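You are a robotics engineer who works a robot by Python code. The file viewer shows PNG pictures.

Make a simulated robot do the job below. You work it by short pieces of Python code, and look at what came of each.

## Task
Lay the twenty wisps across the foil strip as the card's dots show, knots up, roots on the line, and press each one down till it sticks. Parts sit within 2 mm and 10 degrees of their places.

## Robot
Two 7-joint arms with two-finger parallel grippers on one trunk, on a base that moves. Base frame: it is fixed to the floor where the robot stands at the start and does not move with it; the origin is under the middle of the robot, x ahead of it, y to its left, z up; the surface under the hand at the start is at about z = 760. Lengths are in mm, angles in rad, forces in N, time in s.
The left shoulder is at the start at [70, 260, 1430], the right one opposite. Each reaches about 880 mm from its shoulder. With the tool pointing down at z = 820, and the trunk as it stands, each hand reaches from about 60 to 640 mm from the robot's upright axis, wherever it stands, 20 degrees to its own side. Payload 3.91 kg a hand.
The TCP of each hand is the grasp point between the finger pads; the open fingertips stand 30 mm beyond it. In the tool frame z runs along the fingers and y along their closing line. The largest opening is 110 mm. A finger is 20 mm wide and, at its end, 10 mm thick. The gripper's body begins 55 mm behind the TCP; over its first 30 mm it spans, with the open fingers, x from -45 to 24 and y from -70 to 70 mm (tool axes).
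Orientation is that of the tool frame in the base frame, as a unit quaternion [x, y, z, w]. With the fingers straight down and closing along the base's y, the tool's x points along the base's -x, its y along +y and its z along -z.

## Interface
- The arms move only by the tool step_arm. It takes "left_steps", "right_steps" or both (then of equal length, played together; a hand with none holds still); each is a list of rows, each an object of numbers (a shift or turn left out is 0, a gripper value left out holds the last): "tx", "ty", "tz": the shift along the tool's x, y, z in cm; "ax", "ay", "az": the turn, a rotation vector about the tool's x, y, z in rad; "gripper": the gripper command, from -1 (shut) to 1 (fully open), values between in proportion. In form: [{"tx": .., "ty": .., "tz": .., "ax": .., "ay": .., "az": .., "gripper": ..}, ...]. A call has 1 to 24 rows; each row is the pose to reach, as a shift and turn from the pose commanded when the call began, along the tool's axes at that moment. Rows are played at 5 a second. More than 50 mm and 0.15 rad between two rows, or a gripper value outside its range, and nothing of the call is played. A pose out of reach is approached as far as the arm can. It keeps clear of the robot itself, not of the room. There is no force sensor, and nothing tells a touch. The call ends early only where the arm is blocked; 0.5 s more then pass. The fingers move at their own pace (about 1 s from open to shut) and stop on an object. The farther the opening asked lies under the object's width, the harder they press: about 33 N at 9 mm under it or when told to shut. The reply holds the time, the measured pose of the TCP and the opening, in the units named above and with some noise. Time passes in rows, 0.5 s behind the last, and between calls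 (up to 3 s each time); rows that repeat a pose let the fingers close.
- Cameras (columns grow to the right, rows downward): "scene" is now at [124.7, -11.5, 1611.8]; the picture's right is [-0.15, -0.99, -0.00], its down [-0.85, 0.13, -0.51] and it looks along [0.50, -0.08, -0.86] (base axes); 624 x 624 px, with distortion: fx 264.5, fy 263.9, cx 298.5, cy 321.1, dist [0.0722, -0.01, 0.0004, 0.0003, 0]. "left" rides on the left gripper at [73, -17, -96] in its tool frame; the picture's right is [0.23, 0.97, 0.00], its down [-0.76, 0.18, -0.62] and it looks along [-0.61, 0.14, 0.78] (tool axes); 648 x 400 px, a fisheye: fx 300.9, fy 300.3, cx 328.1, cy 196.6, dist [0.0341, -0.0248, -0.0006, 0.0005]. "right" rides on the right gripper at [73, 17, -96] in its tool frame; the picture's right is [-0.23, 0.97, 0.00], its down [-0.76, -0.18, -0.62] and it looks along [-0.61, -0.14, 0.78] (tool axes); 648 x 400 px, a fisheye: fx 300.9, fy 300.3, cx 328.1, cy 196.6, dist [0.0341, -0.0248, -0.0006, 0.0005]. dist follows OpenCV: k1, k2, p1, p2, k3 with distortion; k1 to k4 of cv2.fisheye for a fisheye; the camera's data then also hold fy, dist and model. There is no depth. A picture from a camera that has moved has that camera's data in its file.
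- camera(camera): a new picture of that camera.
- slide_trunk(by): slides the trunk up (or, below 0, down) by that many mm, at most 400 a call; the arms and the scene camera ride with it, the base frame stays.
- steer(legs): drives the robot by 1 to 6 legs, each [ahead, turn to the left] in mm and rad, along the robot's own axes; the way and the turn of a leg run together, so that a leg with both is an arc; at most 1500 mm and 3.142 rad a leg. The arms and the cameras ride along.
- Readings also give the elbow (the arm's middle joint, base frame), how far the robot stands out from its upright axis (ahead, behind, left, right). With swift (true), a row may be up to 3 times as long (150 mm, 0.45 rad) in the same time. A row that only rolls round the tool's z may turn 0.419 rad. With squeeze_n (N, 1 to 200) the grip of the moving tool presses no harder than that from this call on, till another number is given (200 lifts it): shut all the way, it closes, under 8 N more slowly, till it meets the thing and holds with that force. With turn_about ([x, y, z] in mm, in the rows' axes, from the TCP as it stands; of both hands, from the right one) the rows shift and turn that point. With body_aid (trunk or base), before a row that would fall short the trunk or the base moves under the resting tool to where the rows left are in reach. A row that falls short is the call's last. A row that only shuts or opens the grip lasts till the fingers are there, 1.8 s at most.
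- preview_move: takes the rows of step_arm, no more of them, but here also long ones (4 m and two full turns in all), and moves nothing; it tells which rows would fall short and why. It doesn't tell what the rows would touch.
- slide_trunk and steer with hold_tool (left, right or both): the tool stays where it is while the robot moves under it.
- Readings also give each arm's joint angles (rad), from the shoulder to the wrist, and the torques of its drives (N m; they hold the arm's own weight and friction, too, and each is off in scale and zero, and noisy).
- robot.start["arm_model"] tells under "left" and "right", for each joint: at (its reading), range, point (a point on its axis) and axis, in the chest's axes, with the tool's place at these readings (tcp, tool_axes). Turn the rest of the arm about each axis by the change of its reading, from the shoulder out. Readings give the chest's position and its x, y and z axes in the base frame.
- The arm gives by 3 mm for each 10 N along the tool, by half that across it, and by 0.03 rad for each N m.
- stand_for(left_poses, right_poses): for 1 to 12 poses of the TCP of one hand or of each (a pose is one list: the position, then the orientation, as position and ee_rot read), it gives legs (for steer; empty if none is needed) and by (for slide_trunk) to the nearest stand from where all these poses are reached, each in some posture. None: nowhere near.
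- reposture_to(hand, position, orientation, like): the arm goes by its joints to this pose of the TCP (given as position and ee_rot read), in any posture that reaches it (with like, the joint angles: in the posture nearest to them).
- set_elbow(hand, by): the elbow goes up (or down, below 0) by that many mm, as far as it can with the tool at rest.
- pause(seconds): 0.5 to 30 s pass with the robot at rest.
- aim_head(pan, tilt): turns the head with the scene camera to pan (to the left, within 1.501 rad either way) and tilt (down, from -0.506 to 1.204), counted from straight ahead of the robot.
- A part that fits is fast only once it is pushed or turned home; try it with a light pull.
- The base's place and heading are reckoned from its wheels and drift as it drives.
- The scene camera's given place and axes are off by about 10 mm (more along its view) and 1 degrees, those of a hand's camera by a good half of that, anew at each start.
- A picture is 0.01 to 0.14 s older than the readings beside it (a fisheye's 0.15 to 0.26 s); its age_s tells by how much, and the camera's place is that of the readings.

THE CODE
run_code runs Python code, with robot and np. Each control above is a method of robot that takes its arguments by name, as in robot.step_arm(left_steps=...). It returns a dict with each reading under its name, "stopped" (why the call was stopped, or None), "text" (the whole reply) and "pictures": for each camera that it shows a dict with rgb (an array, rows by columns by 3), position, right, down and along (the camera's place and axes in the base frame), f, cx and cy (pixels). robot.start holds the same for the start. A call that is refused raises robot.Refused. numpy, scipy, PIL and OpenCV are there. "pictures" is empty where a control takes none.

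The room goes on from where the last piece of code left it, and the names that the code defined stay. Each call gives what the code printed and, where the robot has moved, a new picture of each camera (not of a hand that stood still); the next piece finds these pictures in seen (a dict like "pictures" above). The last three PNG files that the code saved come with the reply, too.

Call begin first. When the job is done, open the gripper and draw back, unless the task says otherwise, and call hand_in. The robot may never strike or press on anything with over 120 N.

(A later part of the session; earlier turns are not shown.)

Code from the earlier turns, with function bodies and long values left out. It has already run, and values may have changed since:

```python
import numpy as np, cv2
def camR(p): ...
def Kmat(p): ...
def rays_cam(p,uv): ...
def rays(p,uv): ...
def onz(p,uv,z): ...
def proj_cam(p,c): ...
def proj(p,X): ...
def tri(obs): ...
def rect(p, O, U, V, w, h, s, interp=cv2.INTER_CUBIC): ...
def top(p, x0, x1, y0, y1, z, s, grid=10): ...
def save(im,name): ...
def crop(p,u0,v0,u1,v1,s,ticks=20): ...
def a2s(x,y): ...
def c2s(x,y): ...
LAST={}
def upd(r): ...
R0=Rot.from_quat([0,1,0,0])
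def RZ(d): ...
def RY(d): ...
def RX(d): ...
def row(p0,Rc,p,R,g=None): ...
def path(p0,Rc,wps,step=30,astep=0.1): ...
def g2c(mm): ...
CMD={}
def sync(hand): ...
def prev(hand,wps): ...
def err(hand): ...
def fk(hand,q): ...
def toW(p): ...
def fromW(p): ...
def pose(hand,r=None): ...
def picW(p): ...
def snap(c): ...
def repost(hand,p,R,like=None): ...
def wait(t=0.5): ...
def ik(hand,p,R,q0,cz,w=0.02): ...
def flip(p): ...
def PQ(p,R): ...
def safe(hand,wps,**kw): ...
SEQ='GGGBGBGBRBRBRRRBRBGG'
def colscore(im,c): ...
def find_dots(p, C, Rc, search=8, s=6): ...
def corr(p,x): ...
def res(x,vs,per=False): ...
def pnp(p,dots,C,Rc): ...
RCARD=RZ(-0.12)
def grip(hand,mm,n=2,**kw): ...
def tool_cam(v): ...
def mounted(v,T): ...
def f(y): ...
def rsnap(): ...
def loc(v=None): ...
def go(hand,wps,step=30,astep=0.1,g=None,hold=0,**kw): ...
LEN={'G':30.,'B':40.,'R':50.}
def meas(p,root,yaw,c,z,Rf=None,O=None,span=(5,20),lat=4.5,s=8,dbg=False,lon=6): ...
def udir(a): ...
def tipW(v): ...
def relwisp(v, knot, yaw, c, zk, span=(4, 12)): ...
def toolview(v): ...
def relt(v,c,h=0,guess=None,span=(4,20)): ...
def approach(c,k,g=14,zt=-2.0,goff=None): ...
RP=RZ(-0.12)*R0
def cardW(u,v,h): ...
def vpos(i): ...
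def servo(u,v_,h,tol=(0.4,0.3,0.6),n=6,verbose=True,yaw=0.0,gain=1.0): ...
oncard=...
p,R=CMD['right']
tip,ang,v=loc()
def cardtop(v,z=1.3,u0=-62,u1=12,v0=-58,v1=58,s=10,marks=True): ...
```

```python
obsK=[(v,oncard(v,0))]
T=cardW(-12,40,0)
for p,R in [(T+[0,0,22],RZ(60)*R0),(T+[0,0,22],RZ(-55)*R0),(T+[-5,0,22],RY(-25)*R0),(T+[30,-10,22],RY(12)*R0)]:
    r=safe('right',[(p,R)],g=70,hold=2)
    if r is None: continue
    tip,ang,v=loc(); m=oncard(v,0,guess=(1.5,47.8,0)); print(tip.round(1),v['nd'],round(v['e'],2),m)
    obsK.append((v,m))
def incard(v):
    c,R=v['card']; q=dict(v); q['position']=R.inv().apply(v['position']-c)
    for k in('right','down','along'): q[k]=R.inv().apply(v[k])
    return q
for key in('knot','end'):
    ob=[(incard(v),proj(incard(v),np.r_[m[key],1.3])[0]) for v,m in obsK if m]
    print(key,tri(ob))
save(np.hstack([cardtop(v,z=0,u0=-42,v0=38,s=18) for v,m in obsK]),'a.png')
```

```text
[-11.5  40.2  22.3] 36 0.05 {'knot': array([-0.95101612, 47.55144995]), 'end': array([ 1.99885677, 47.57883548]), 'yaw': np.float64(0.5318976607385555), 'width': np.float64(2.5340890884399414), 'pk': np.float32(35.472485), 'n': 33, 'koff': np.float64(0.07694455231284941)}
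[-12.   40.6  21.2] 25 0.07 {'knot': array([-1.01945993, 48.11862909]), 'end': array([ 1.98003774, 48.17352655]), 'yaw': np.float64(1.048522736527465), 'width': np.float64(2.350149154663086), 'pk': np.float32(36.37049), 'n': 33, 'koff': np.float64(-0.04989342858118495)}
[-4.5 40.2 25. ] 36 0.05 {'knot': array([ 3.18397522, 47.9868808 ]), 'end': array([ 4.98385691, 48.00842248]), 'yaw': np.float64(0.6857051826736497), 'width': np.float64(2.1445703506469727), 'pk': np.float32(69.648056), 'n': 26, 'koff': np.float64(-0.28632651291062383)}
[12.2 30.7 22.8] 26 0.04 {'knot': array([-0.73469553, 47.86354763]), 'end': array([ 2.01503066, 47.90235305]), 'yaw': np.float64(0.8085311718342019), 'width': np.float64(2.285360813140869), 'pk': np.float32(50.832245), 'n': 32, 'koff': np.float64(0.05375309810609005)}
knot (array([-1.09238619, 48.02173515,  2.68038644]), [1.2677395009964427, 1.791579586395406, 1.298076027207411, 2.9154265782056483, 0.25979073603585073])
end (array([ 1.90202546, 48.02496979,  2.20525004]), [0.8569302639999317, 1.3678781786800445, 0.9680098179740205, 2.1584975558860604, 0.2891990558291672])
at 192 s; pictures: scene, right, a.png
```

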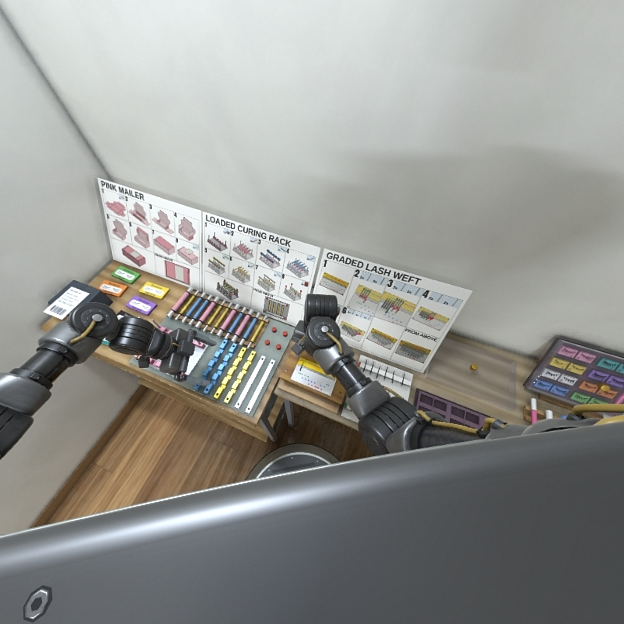

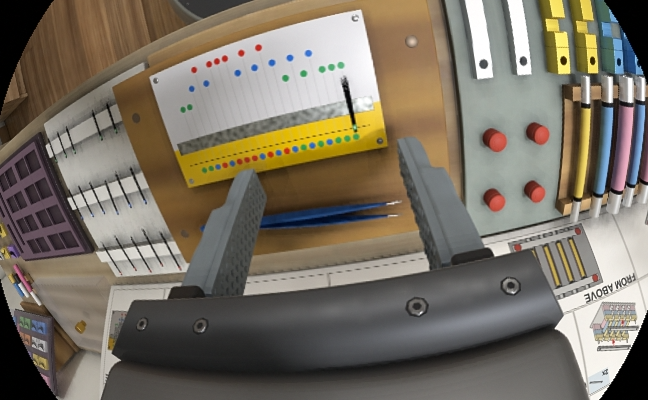

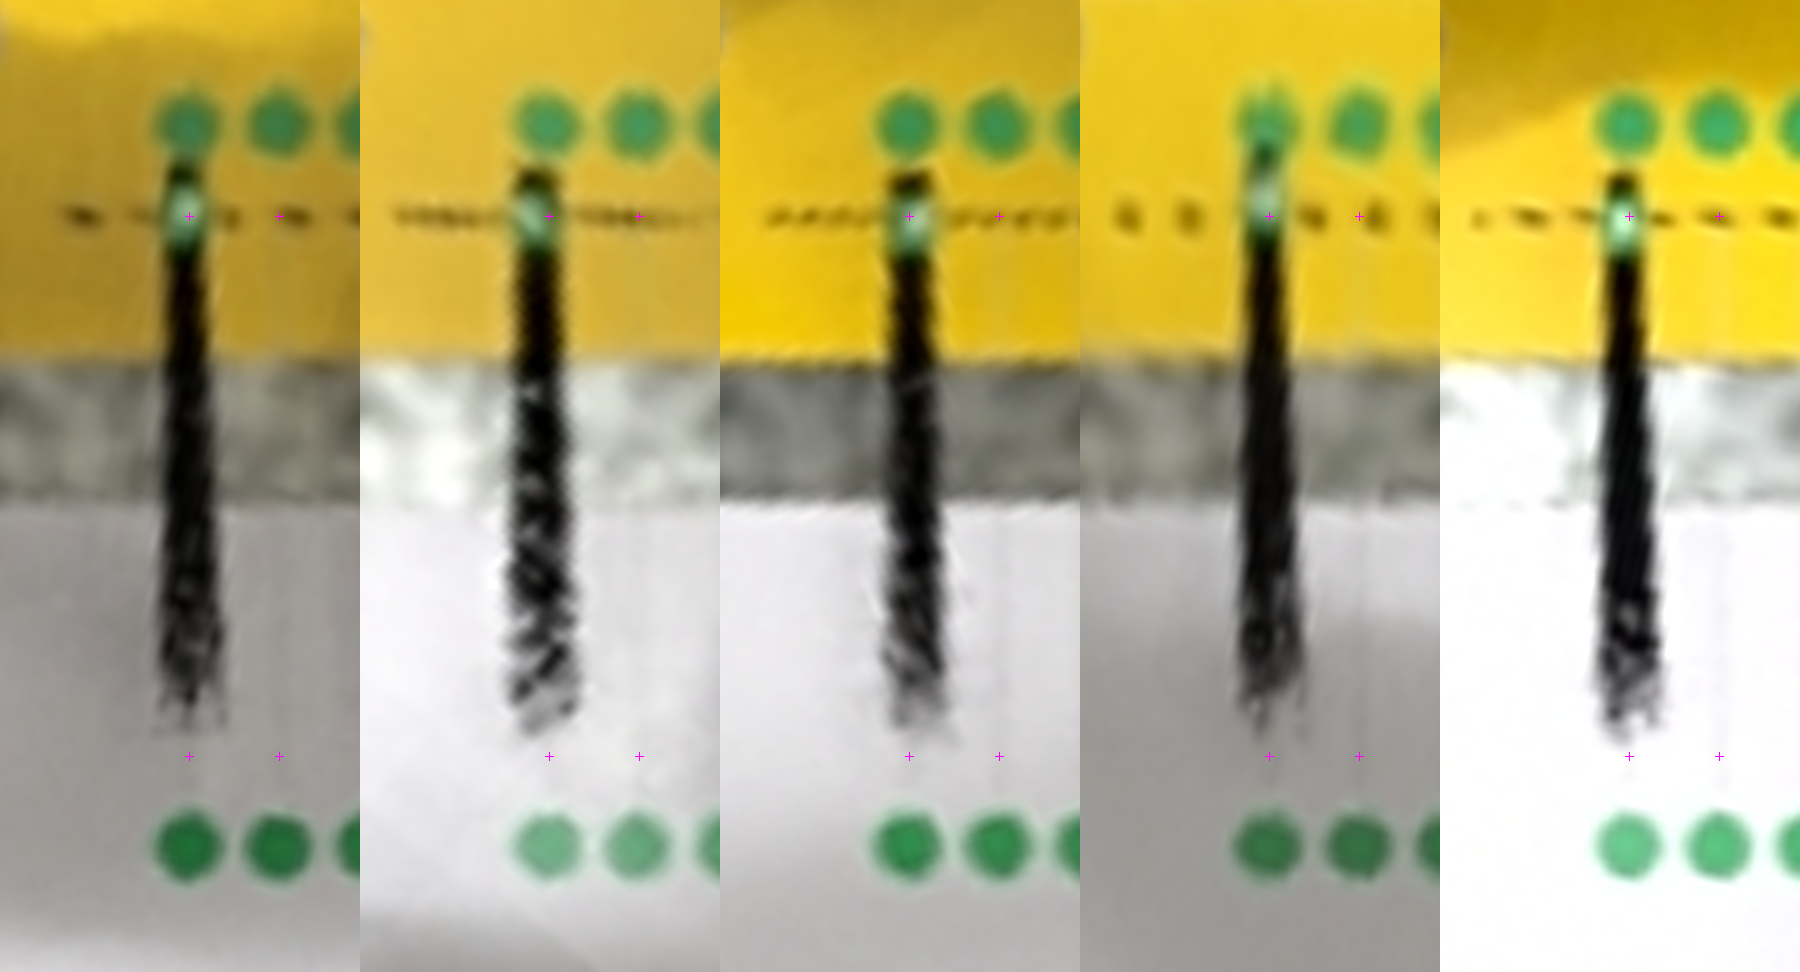

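```python
T=cardW(-13,47.8,0)
safe('right',[(T+[0,0,15],RP)],g=14); go('right',[(T+[0,0,3],RP)],hold=2)
tip,ang,v=servo(-13,47.8,2,tol=(1,0.4,1.0),gain=0.7,yaw=0.5)
p,R=CMD['right']; go('right',[(p-[0,0,tip[2]+0.7],R)],hold=2)
tip,ang,v=loc(); print(tip.round(2),ang.round(2),LAST['right_joint torques'])
m=relt(v,'G',guess=(12,0,0)); print(m['knot'],m['end'],m['yaw'],oncard(v,0))
wait(0.5); tip,ang,v=loc(); print(tip.round(2))
print(grip('right',2.7,2)); tip,ang,v=loc(); print(tip.round(2),LAST['right_joint torques'])
```

```text
tip [-13.22  48.3    3.76] [0.01 0.27 0.22] 32 0.06
  tip [-12.8   47.76   2.91] [0.07 0.14 0.26] 32 0.06
[-13.34  47.68   0.61] [0.15 0.2  0.24] [8.34, -5.71, 2.36, 6.58, 0.08, 0.47, 0.49]
[16.86534146  0.41011314] [18.66525752  0.42749786] 0.5533814120226711 {'knot': array([-0.83573162, 48.0132308 ]), 'end': array([ 2.2138621, 48.0630163]), 'yaw': np.float64(0.9352872015212195), 'width': np.float64(2.3187084197998047), 'pk': np.float32(16.215876), 'n': 33, 'koff': np.float64(-0.0880759305169497)}
[-13.34  47.74   0.63]
1.5
[-12.81  49.06   1.41] [5.95, -4.61, 2.63, 4.81, 0.15, -0.3, 0.44]
at 198 s; pictures: scene, right
```

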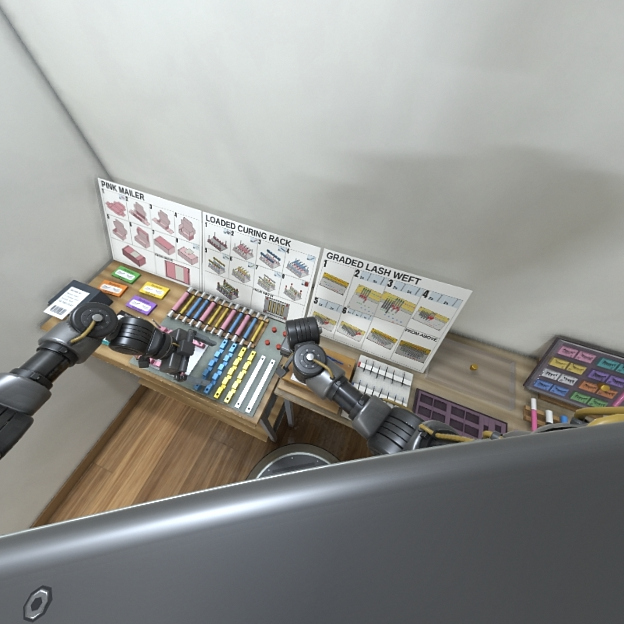

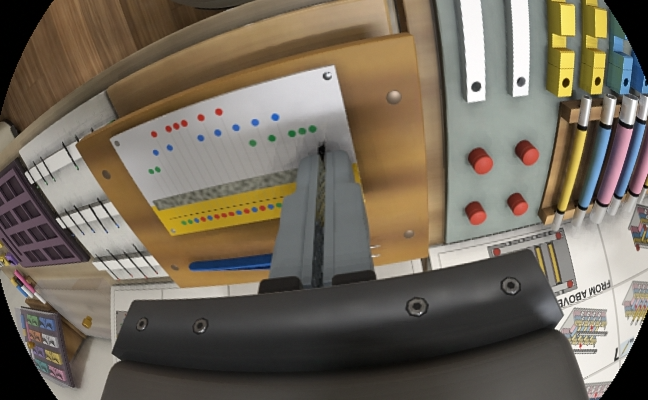

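```python
p,R=CMD['right']
go('right',[(p+[0,0,7],R)],hold=1); print(LAST['right_opening']); va=rsnap(); grip('right',30,2)
tip,ang,v=loc(); print(tip.round(2)); print(oncard(v,0,guess=(1.5,48,0)))
save(np.hstack([cardtop(v,u0=-42,v0=20,s=20),crop(flip(va),290,190,360,298,10,0)]),'a.png')
```

```text
2.1
[-13.44  48.16   5.38]
None
at 200 s; pictures: scene, right, a.png
```

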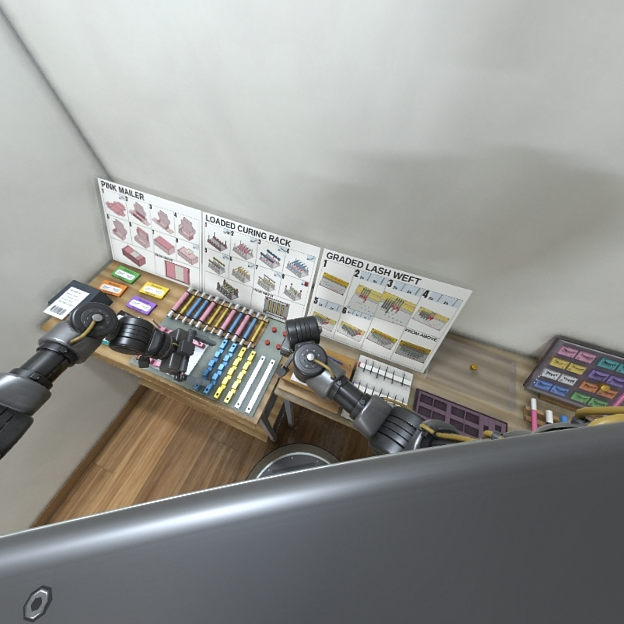

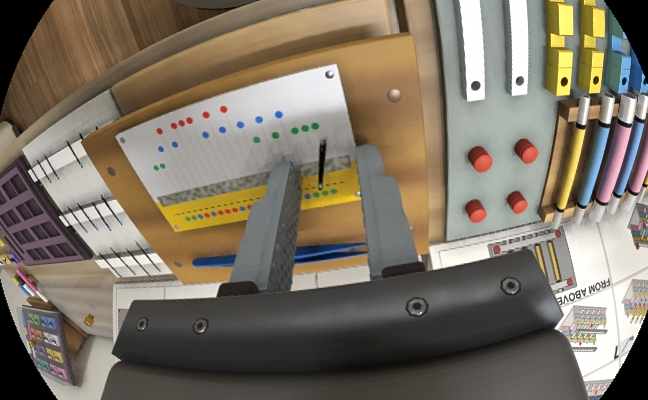

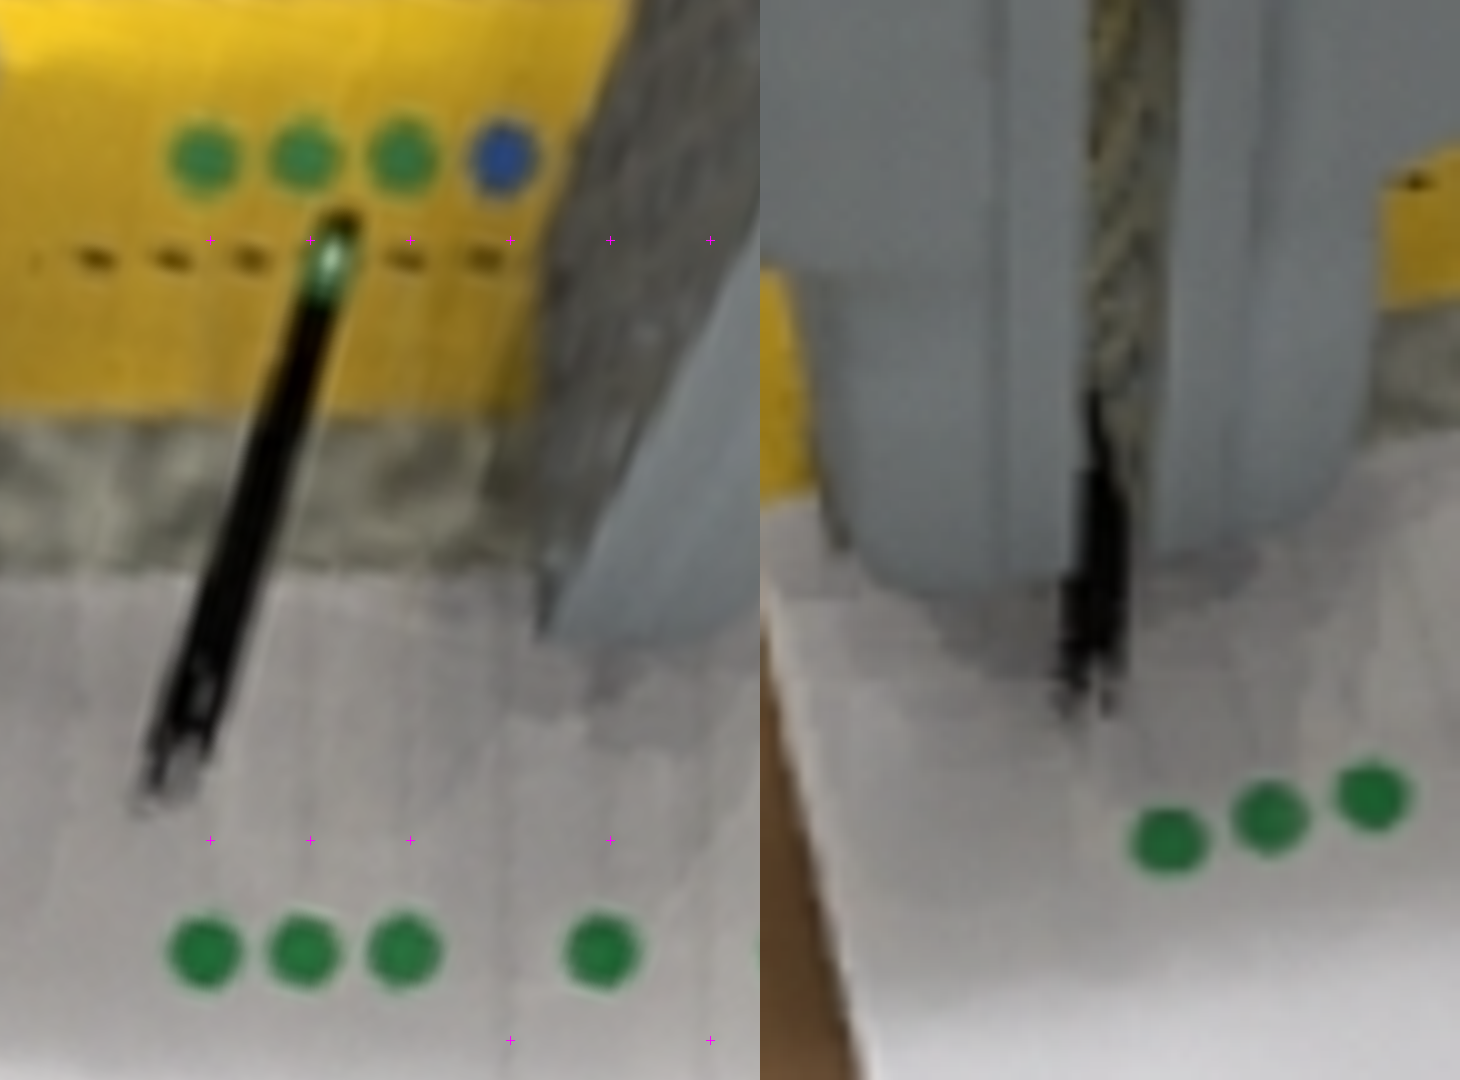

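```python
m=oncard(v,0,guess=(1.0,41.0,-16)); print(m)
M0=m
p,R=CMD['right']; go('right',[(p+[0,0,6],R)],hold=1)
for sq in (200,6,3,1.5):
    for g0 in (40,6):
        grip('right',g0,2,squeeze_n=200); tipa,_,_=loc()
        t0=LAST['time_s']; o=grip('right',2.7,1,squeeze_n=sq); t1_=LAST['time_s']; wait(0.5); tipb,_,_=loc(); print(sq,g0,o,LAST['right_opening'],round(t1_-t0,2),(tipb-tipa).round(2))
print(grip('right',14,2,squeeze_n=200))
```

```text
{'knot': array([-1.54455021, 41.5571245 ]), 'end': array([ 1.50954271, 40.60186723]), 'yaw': np.float64(-17.368606241303578), 'width': np.float64(2.4716038703918457), 'pk': np.float32(28.926563), 'n': 33, 'koff': np.float64(0.12939053349358257)}
200 40 2.1 2.1 0.8 [ 0.04  0.14 -0.31]
200 6 8.0 6.5 0.7 [-0.1   0.15 -0.04]
6 40 4.8 9.4 3.2 [0.26 0.89 0.07]
6 6 4.2 4.2 0.9 [-0.53 -0.88  0.79]
3 40 2.0 2.0 3.1 [ 0.2   0.37 -0.67]
3 6 1.9 1.9 0.9 [-0.46 -0.78 -0.1 ]
1.5 40 1.8 1.8 3.2 [ 0.48  0.11 -0.53]
1.5 6 1.9 1.9 0.9 [-0.04  0.36 -0.26]
14.1
at 226 s; pictures: scene, right
```

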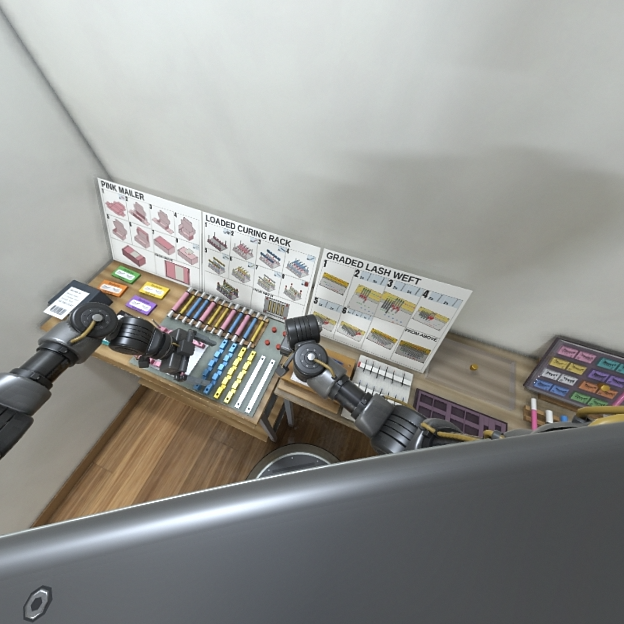

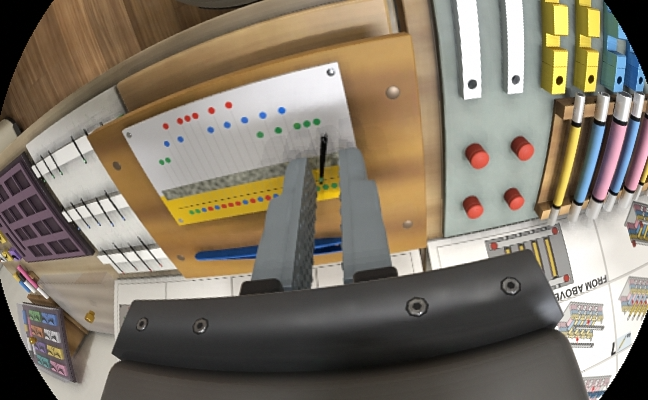

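```python
out=[]
for i in range(10):
    upd(robot.step_arm(right_steps=[dict(tx=0)])); tip,ang,v=loc(); out.append(tip); print('row',LAST['time_s'],tip.round(2),pose('right')[0].round(1),LAST['chest position'],LAST['right_joint angles'])
for i in range(3):
    wait(0.5); tip,ang,v=loc(); print('pause',LAST['time_s'],tip.round(2),pose('right')[0].round(1))
```

```text
row 226.3 [-14.1   48.    11.81] [392.7 163.9 875. ] [171.8, -104.3, 1430.2] [0.178, -0.049, -0.686, 1.503, 0.63, -1.695, 0.616]
row 226.6 [-14.11  48.04  11.85] [392.7 163.9 875. ] [171.8, -104.3, 1430.2] [0.178, -0.049, -0.686, 1.503, 0.63, -1.695, 0.616]
row 226.9 [-14.09  48.05  11.84] [392.7 163.9 875. ] [171.8, -104.3, 1430.2] [0.178, -0.049, -0.686, 1.503, 0.63, -1.695, 0.616]
row 227.2 [-14.08  48.04  11.82] [392.7 163.9 875. ] [171.8, -104.3, 1430.2] [0.178, -0.049, -0.686, 1.503, 0.63, -1.695, 0.616]
row 227.5 [-14.09  48.04  11.84] [392.7 163.9 875. ] [171.8, -104.3, 1430.2] [0.178, -0.049, -0.686, 1.503, 0.63, -1.695, 0.616]
row 227.8 [-14.08  48.03  11.82] [392.7 163.9 875. ] [171.8, -104.3, 1430.2] [0.178, -0.049, -0.686, 1.503, 0.63, -1.695, 0.616]
row 228.1 [-14.08  48.03  11.84] [392.7 163.9 875. ] [171.8, -104.3, 1430.2] [0.178, -0.049, -0.686, 1.503, 0.63, -1.695, 0.616]
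row 228.4 [-14.08  48.02  11.83] [392.7 163.9 875. ] [171.8, -104.3, 1430.2] [0.178, -0.049, -0.686, 1.503, 0.63, -1.695, 0.616]
row 228.7 [-14.07  48.02  11.83] [392.7 163.9 875. ] [171.8, -104.3, 1430.2] [0.178, -0.049, -0.686, 1.503, 0.63, -1.695, 0.616]
row 229.0 [-14.08  48.02  11.83] [392.7 163.9 875. ] [171.8, -104.3, 1430.2] [0.178, -0.049, -0.686, 1.503, 0.63, -1.695, 0.616]
pause 229.5 [-14.08  48.02  11.83] [392.7 163.9 875. ]
pause 230.0 [-14.08  48.02  11.82] [392.7 163.9 875. ]
pause 230.5 [-14.08  48.03  11.83] [392.7 163.9 875. ]
at 231 s; pictures: scene
```

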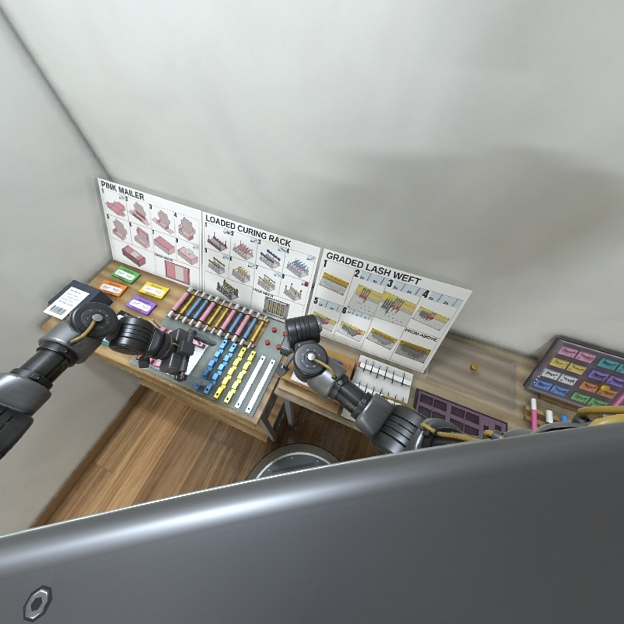

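```python
T=cardW(4.2,40.9,0)
go('right',[(T+[0,0,10],RZ(-7)*RP)],g=10); go('right',[(T+[0,0,3.5],RZ(-7)*RP)],hold=2)
tip,ang,v=servo(4.2,40.9,2.5,tol=(0.6,0.5,1.0),gain=0.7,yaw=-7)
p,R=CMD['right']; go('right',[(p-[0,0,tip[2]+0.8],R)],hold=2)
tip,ang,v=loc(); print(tip.round(2),ang.round(2),LAST['right_joint torques']); va=v
if tip[2]<0.35 and abs(tip[1]-40.9)<1.2:
    print(grip('right',2.7,1,squeeze_n=3)); wait(0.5); tip,ang,v=loc(); print(tip.round(2),LAST['right_opening'],LAST['right_joint torques'])
save(np.hstack([crop(flip(q),290,205,360,305,10,0) for q in (va,v)]),'a.png')
```

```text
tip [ 4.18 41.45  4.03] [ 0.05  0.14 -6.83] 34 0.06
  tip [ 3.89 41.34  3.69] [ 0.09  0.06 -6.85] 34 0.07
  tip [ 3.72 41.42  2.56] [ 0.08  0.07 -6.84] 34 0.07
  tip [ 4.08 40.67  2.42] [ 0.12  0.06 -6.84] 34 0.06
[ 4.27 40.76  0.2 ] [ 0.11  0.1  -6.88] [8.65, -5.57, 2.18, 6.65, 0.09, 0.06, 0.47]
3.3
[ 4.77 41.83  0.23] 3.4 [7.11, -5.06, 2.45, 5.54, 0.2, -0.36, 0.43]
at 236 s; pictures: scene, right, a.png
```

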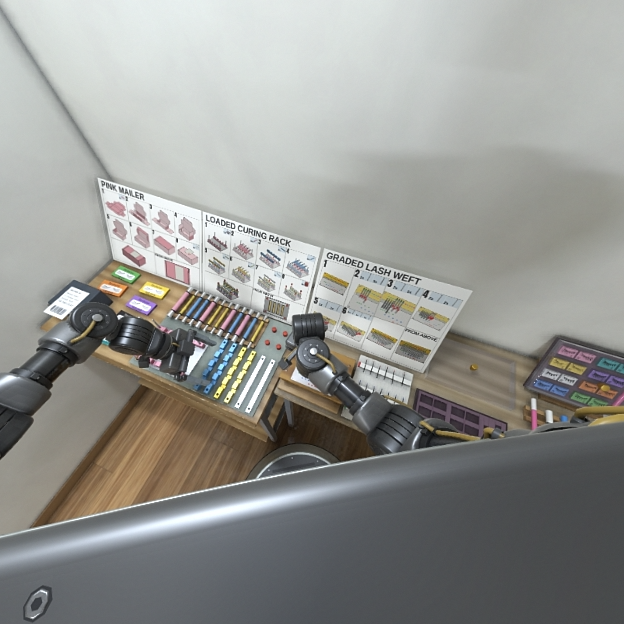

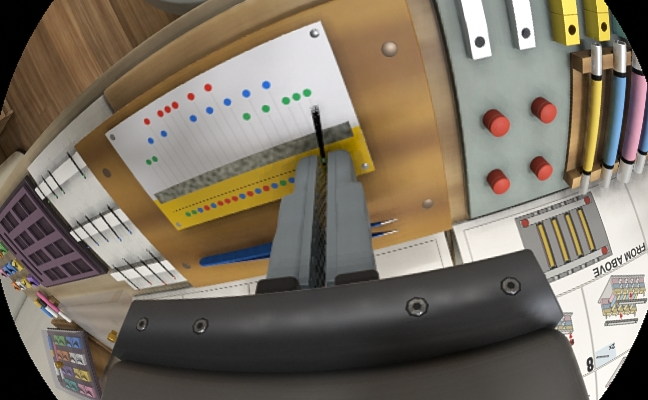

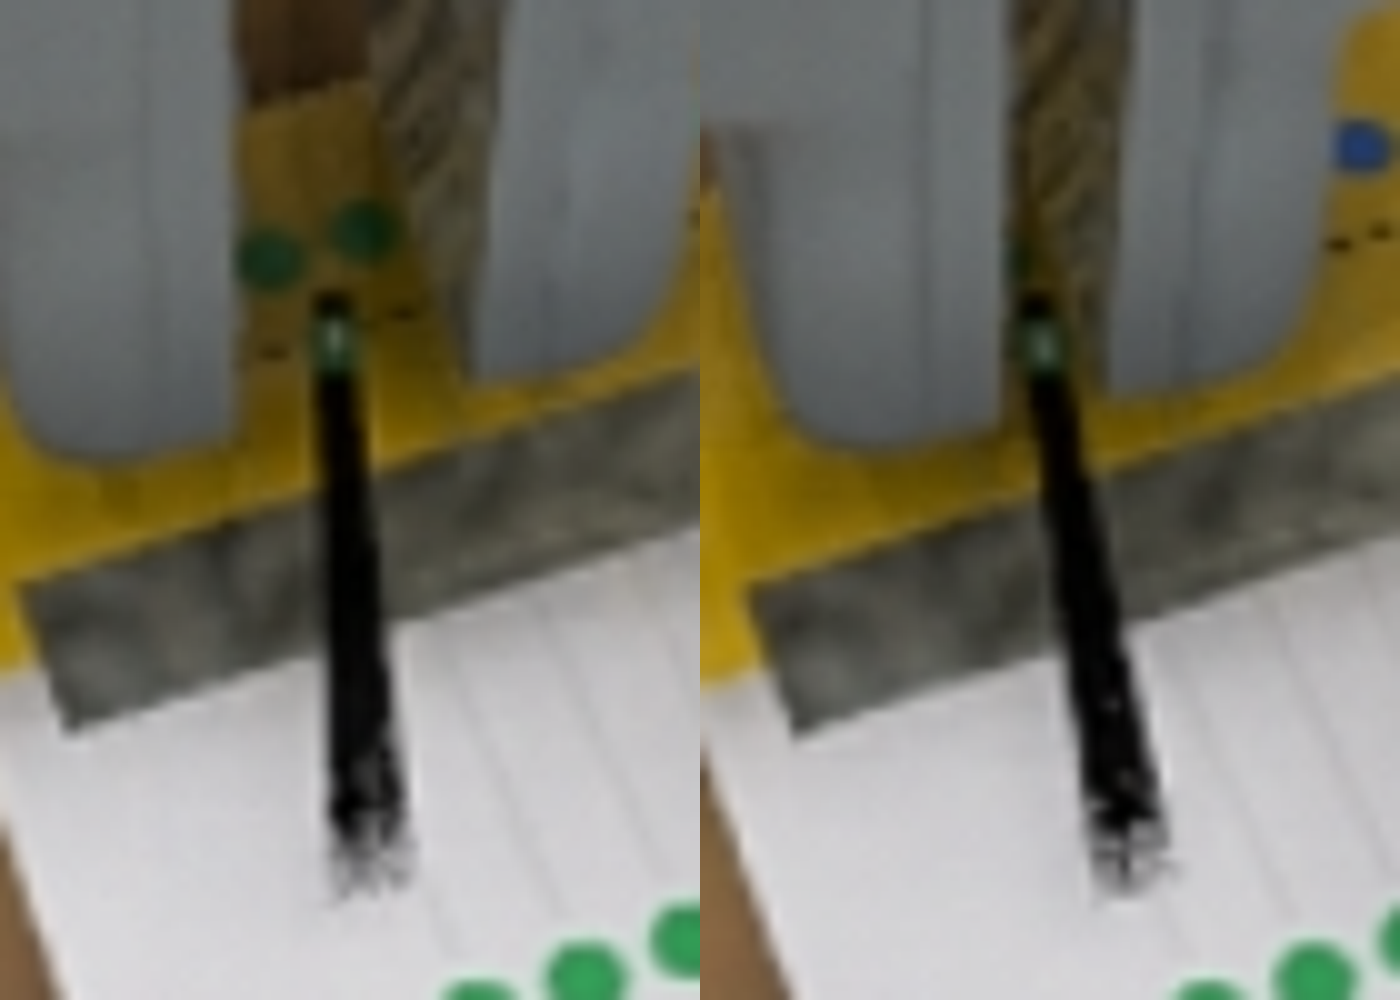

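```python
def ingrip(v,c,d,guess=-6.0,span=None):
    # d: height of the wisp's underside above the fingertips
    span=span or (6,LEN[c]-8)
    return meas(toolview(v),(guess+2.7,0),0,c,d+0.7,span=span,lat=2.0,lon=3.0,dbg=True)
def sh(m): return None if m is None else (m['knot'].round(2),m['end'].round(2),round(float(m['yaw']),2),round(float(m['width']),2),round(float(m['pk'])),m['n'])
print(sh(ingrip(v,'G',0.3)))
p,R=CMD['right']; go('right',[(p+[0,0,6],R)],hold=2)
tip,ang,v=loc(); print(tip.round(2),LAST['right_opening']); print(sh(ingrip(v,'G',0.3)))
save(crop(flip(v),290,205,360,305,10,0),'a.png')
```

```text
(array([-6.01, -0.16]), array([-2.83, -0.47]), -5.44, 2.48, 13, 33)
[ 4.46 40.43  4.51] 3.4
(array([-8.69,  1.19]), array([-5.34,  0.59]), -10.2, 2.52, 16, 33)
at 237 s; pictures: scene, right, a.png
```

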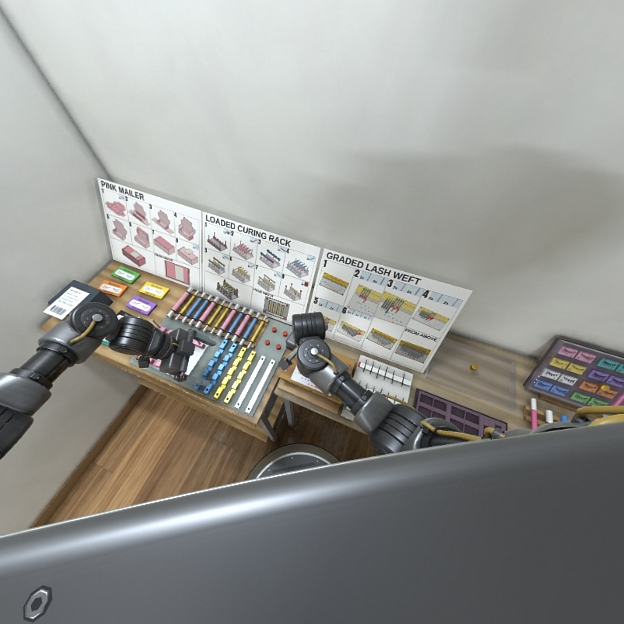

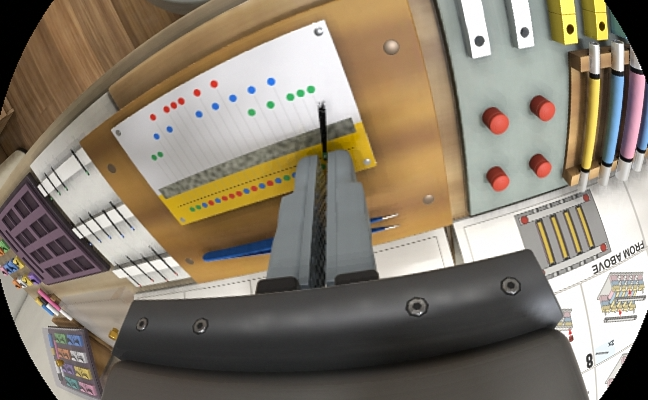

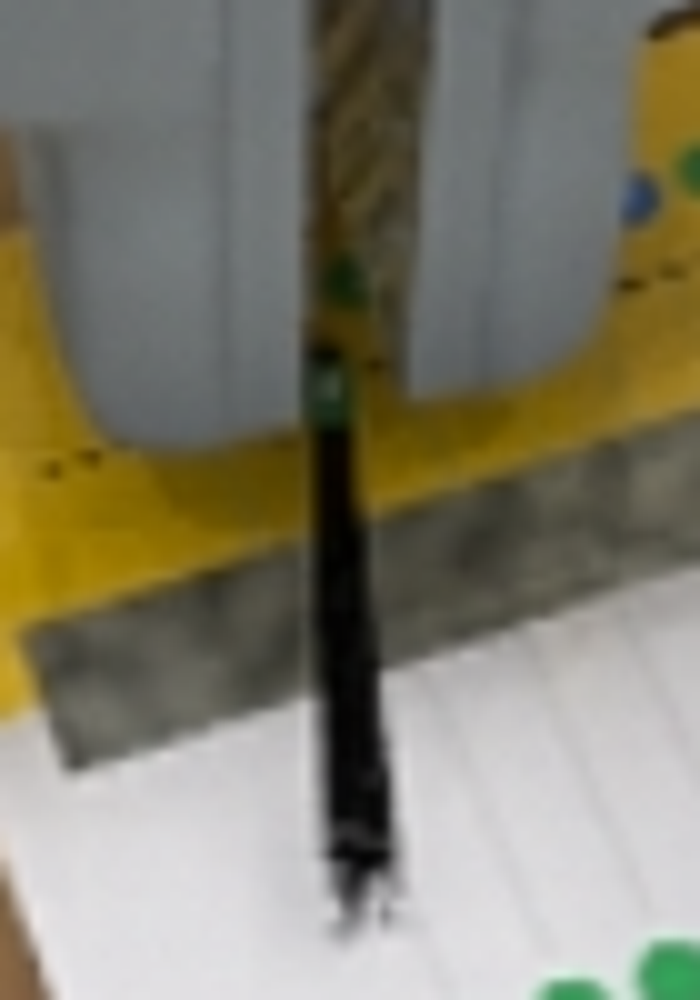

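```python
print(grip('right',24,2,squeeze_n=200))
tip,ang,v=loc(); print(tip.round(2)); print(sh(oncard(v,0,guess=(1.0,41.0,-16))),sh(M0))
save(cardtop(v,u0=-42,v0=20,s=20),'a.png')
```

```text
24.3
[ 4.39 40.33  4.34]
(array([-1.58, 41.59]), array([ 1.56, 40.59]), -17.64, 2.4, 21, 33) (array([-1.54, 41.56]), array([ 1.51, 40.6 ]), -17.37, 2.47, 29, 33)
at 238 s; pictures: scene, right, a.png
```

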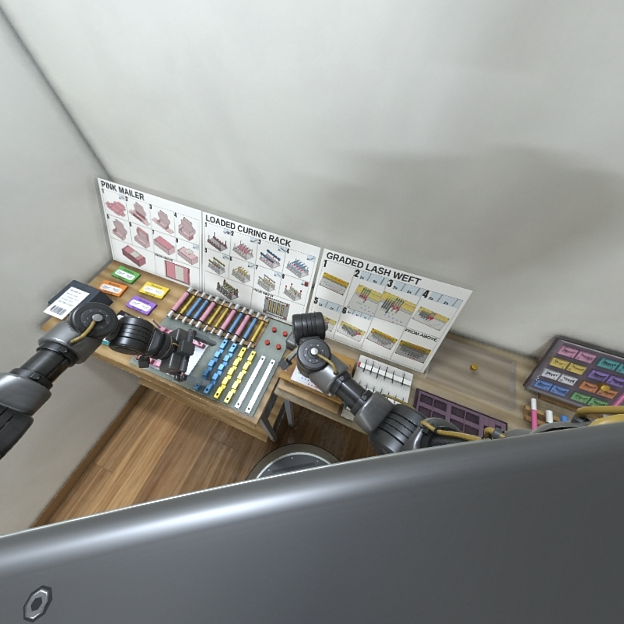

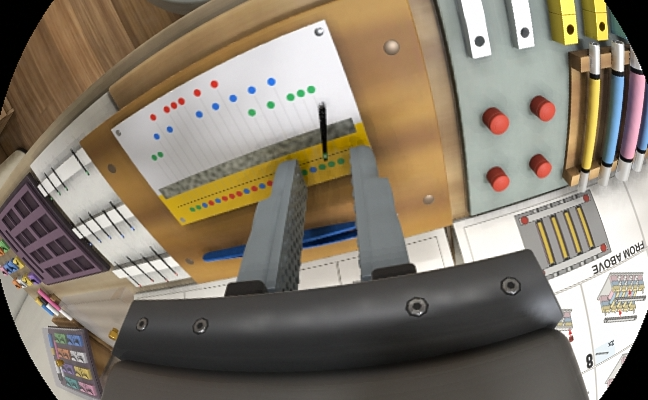

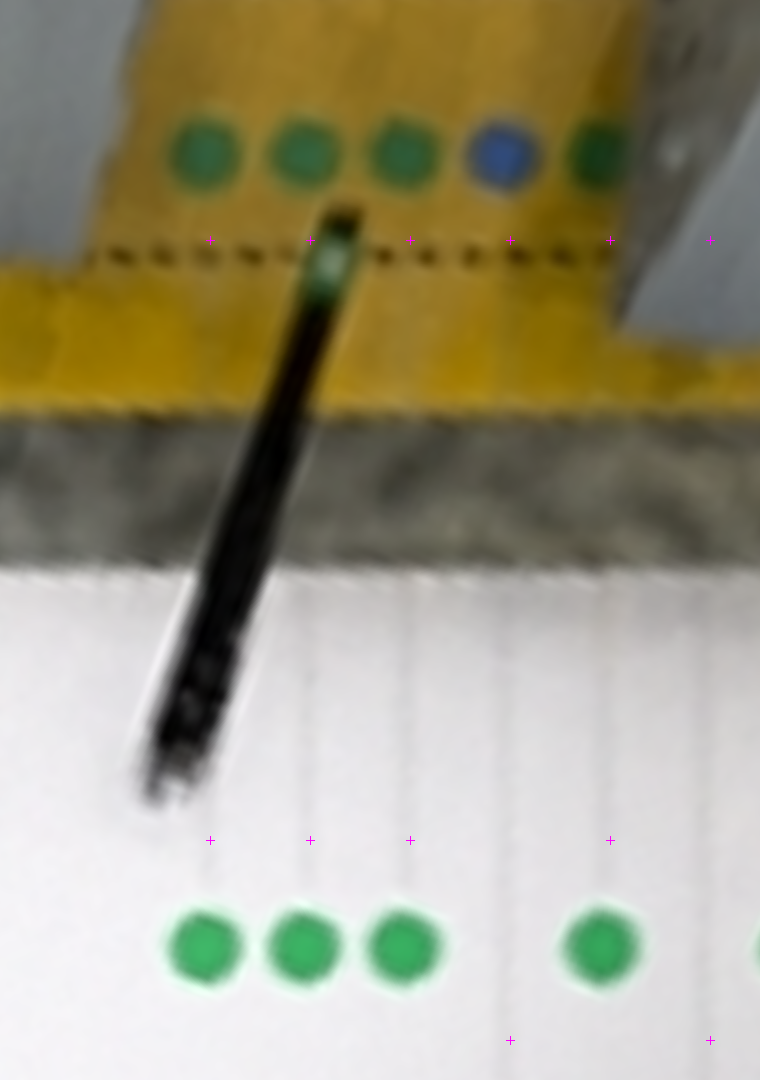

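```python
T=cardW(5.4,39.7,0)
go('right',[(T+[0,0,5],RZ(-15)*RP)],g=10,hold=2)
tip,ang,v=servo(5.4,39.7,2.5,tol=(0.5,0.5,1.0),gain=0.7,yaw=-15)
p,R=CMD['right']; go('right',[(p-[0,0,tip[2]+0.8],R)],hold=2)
tip,ang,v=loc(); print(tip.round(2),ang.round(2),LAST['right_joint torques']); va=v
if tip[2]<0.6 and abs(tip[1]-39.7)<1.2:
    print(grip('right',2.7,1,squeeze_n=5)); wait(1.0); tip,ang,v=loc(); print(tip.round(2),LAST['right_opening'],LAST['right_joint torques'])
    print(sh(ingrip(v,'G',0.3,guess=-7)))
save(np.hstack([crop(flip(q),290,205,360,305,10,0) for q in (va,v)]),'a.png')
```

```text
tip [ 4.95 40.02  5.67] [  0.35   0.11 -14.62] 33 0.06
  tip [ 5.15 40.13  5.31] [  0.38   0.06 -15.03] 33 0.08
  tip [ 5.19 40.24  3.04] [  0.34   0.08 -15.02] 33 0.11
  tip [ 5.34 39.47  1.03] [  0.34   0.09 -15.  ] 33 0.09
  tip [ 5.46 39.47  1.06] [  0.34   0.09 -15.  ] 33 0.11
  tip [ 5.57 39.6   1.97] [  0.34   0.07 -15.  ] 33 0.09
[ 5.67 39.96  0.83] [  0.35   0.1  -15.  ] [9.44, -5.84, 2.46, 7.53, 0.16, -0.05, 0.46]
at 242 s; pictures: scene, right, a.png
```

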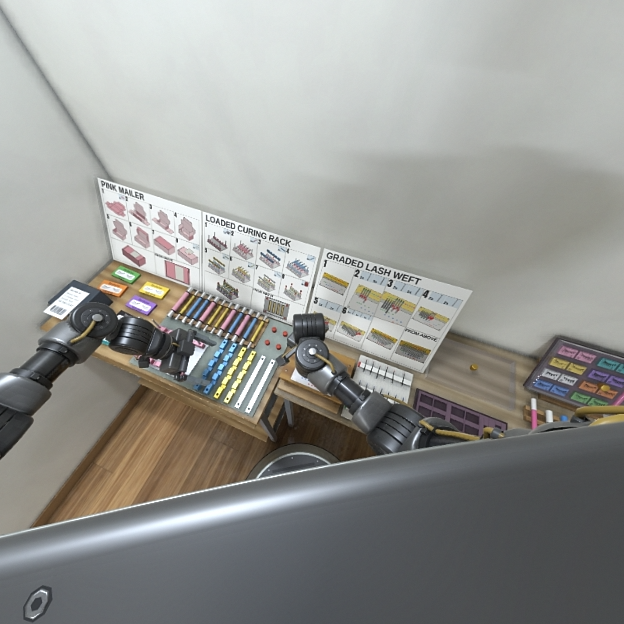

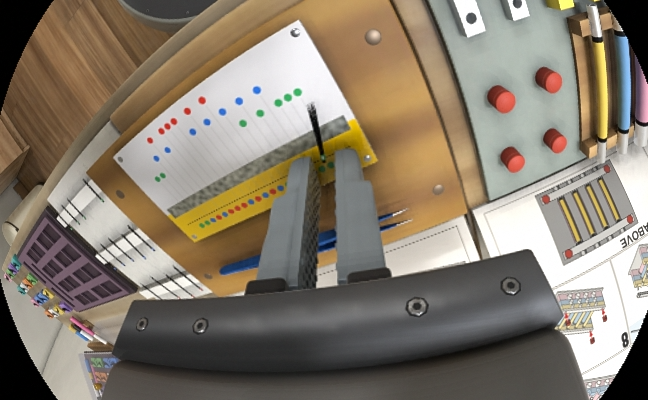

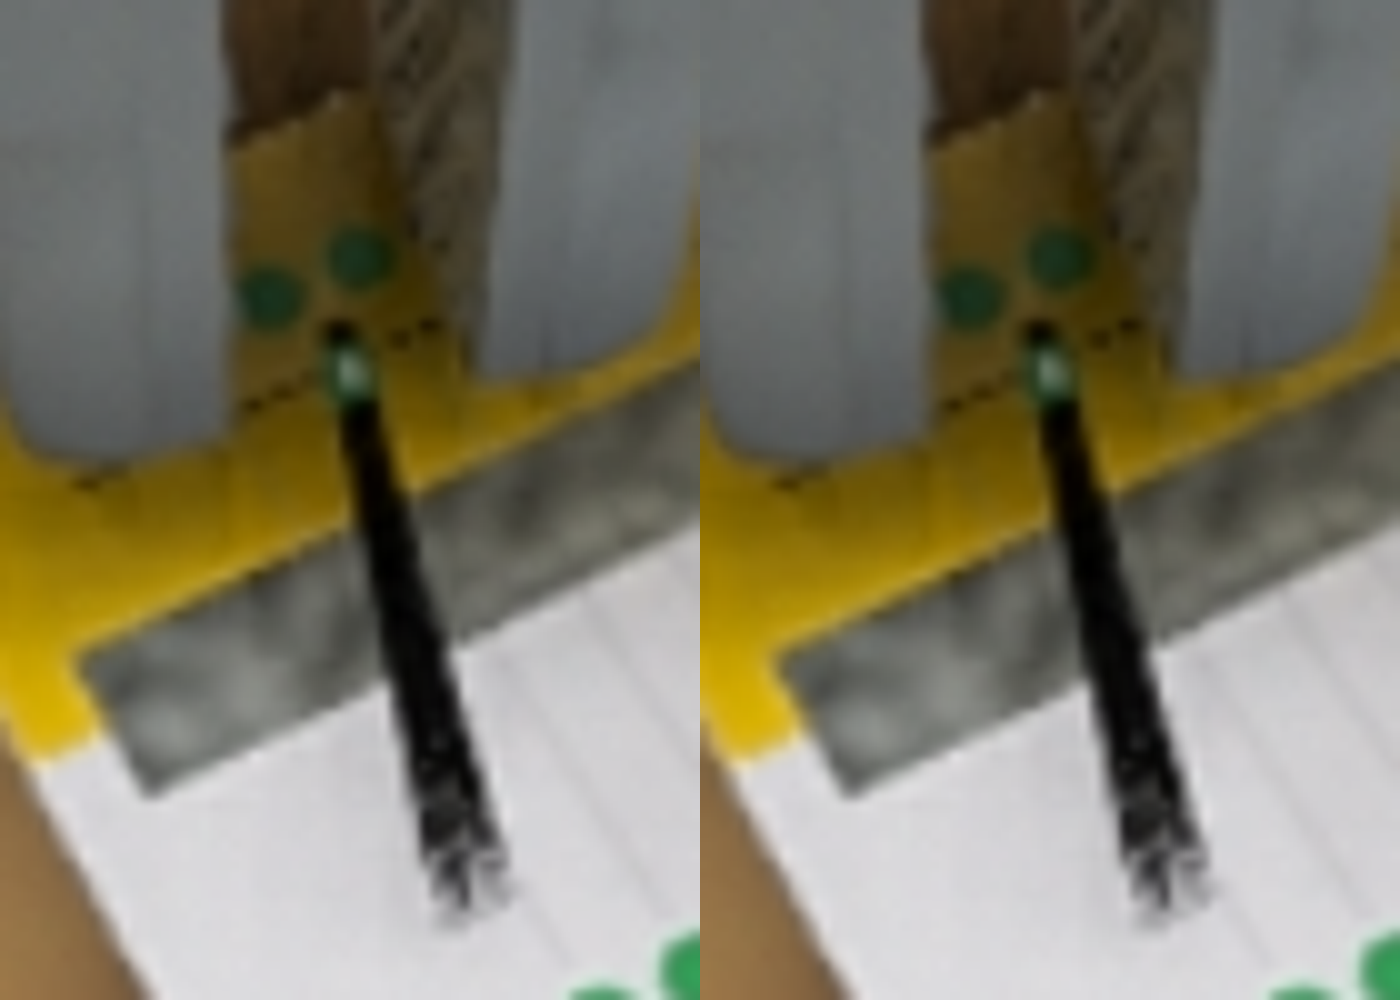

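```python
p,R=CMD['right']; go('right',[(p+[-0.3,-0.2,-1.7],RX(-0.5)*R)],hold=2)
tip,ang,v=loc(); print(tip.round(2),ang.round(2),LAST['right_joint torques']); va=v
if tip[2]<0.6 and abs(tip[1]-39.7)<1.3:
    print(grip('right',2.7,1,squeeze_n=5)); wait(1.0); tip,ang,v=loc(); print(tip.round(2),LAST['right_opening'],LAST['right_joint torques'])
    print(sh(ingrip(v,'G',0.3,guess=-7)))
save(np.hstack([crop(flip(q),290,205,360,305,10,0) for q in (va,v)]),'a.png')
```

```text
[ 5.31 39.26  0.37] [  0.03  -0.19 -14.98] [7.99, -5.36, 2.96, 6.55, 0.13, -0.08, 0.41]
2.7
[ 5.49 39.11  0.29] 2.7 [8.82, -4.68, 2.95, 5.8, 0.15, 0.16, 0.44]
(array([-7.35,  0.28]), array([-4.06,  0.01]), -4.68, 2.48, 12, 33)
at 245 s; pictures: scene, right, a.png
```

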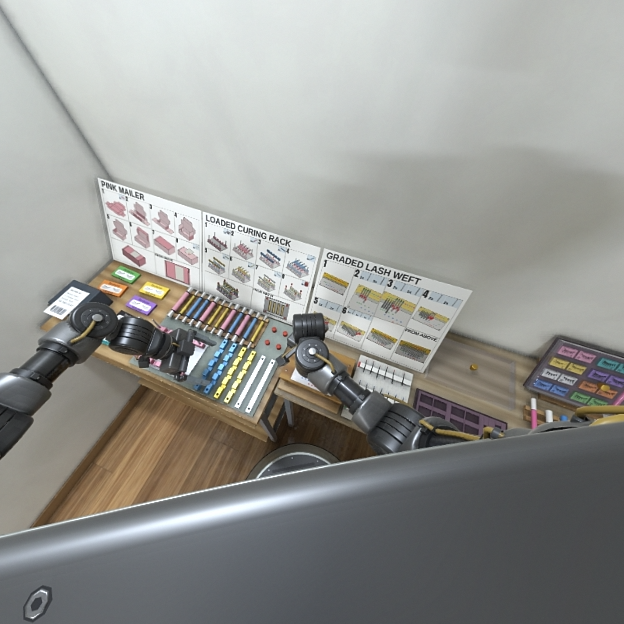

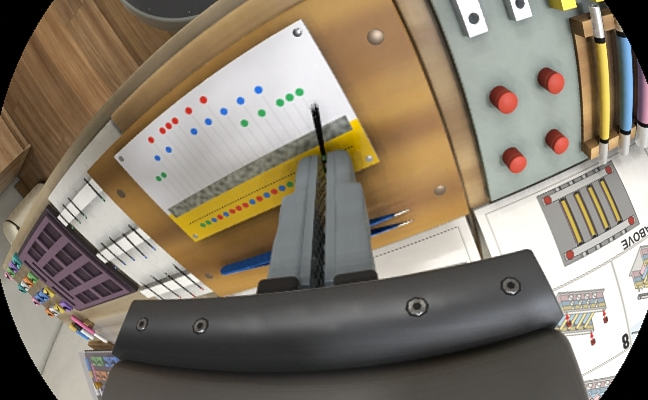

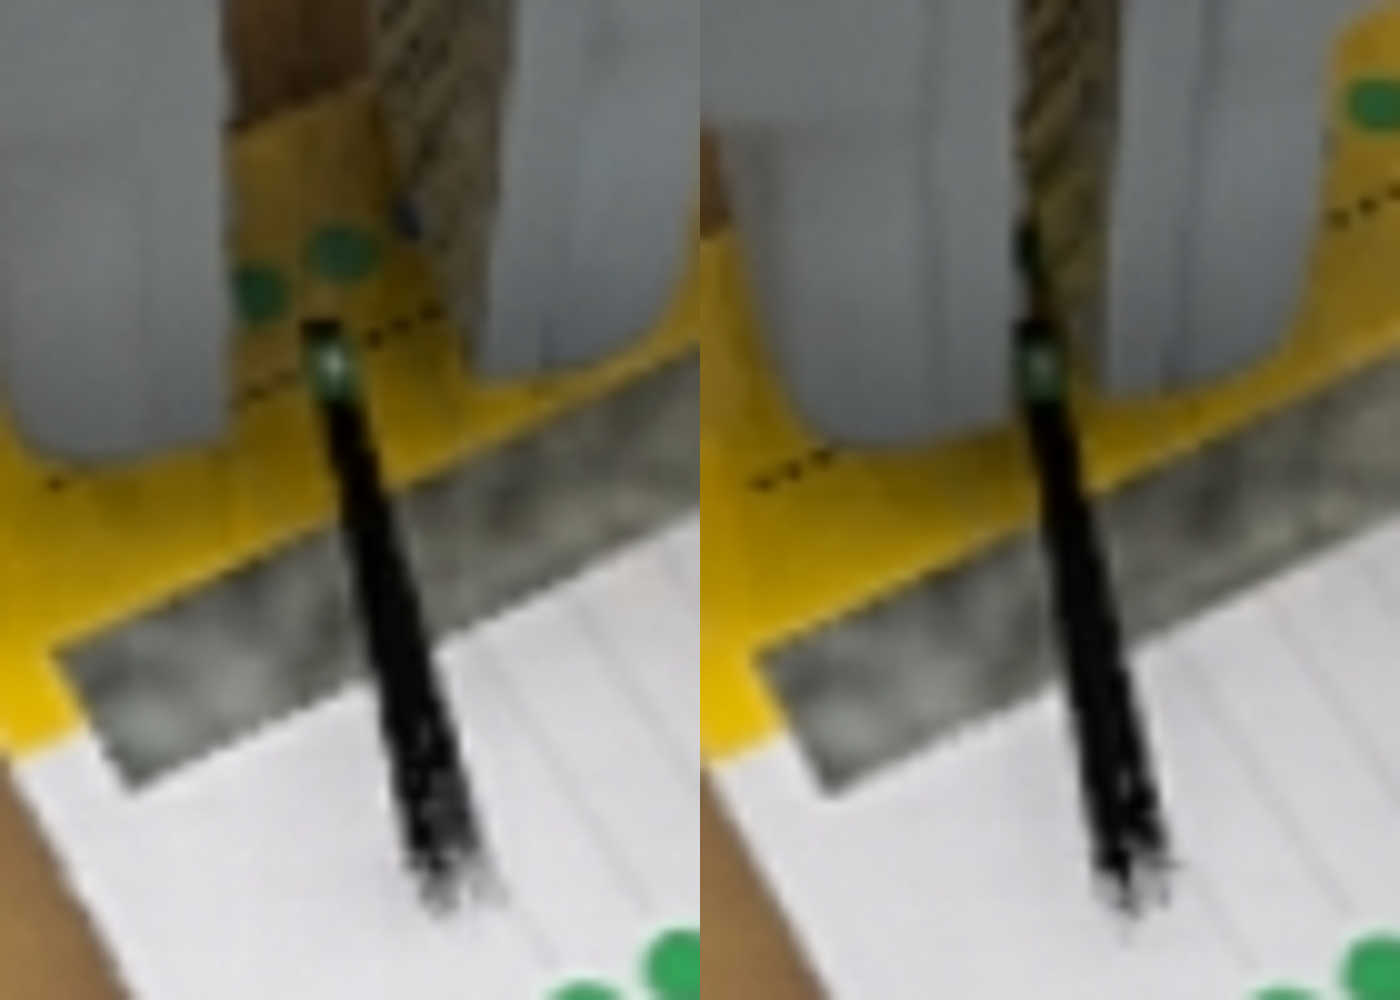

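```python
vs=[]
for dz in (1.5,1,1,1.5):
    p,R=CMD['right']; go('right',[(p+[0,0,dz],R)],hold=2)
    tip,ang,v=loc(); vs.append(v); print(tip.round(2),LAST['right_opening'],sh(ingrip(v,'G',0.3,guess=-7)),LAST['right_joint torques'])
save(np.hstack([crop(flip(q),300,215,350,305,9,0) for q in vs]),'a.png')
```

```text
[ 5.5  39.16  0.3 ] 2.7 (array([-7.27,  0.24]), array([-4.08, -0.01]), -4.36, 2.48, 12, 33) [9.54, -5.89, 2.4, 6.3, 0.14, 0.04, 0.48]
[ 6.16 39.02  0.31] 3.0 (array([-8.25,  0.26]), array([-4.41, -0.02]), -4.24, 2.48, 21, 33) [9.6, -5.29, 2.43, 7.05, 0.22, -0.45, 0.49]
[ 5.47 39.17  1.31] 2.7 (array([-8.76,  0.45]), array([-4.48,  0.1 ]), -4.65, 2.51, 21, 33) [8.79, -5.92, 2.54, 7.2, 0.15, -0.3, 0.41]
[ 4.25 38.72  2.83] 2.6 (array([-8.35,  1.77]), array([-5.9 ,  1.67]), -2.37, 2.44, 12, 33) [10.33, -6.42, 2.71, 7.22, 0.09, -0.04, 0.41]
at 248 s; pictures: scene, a.png
```

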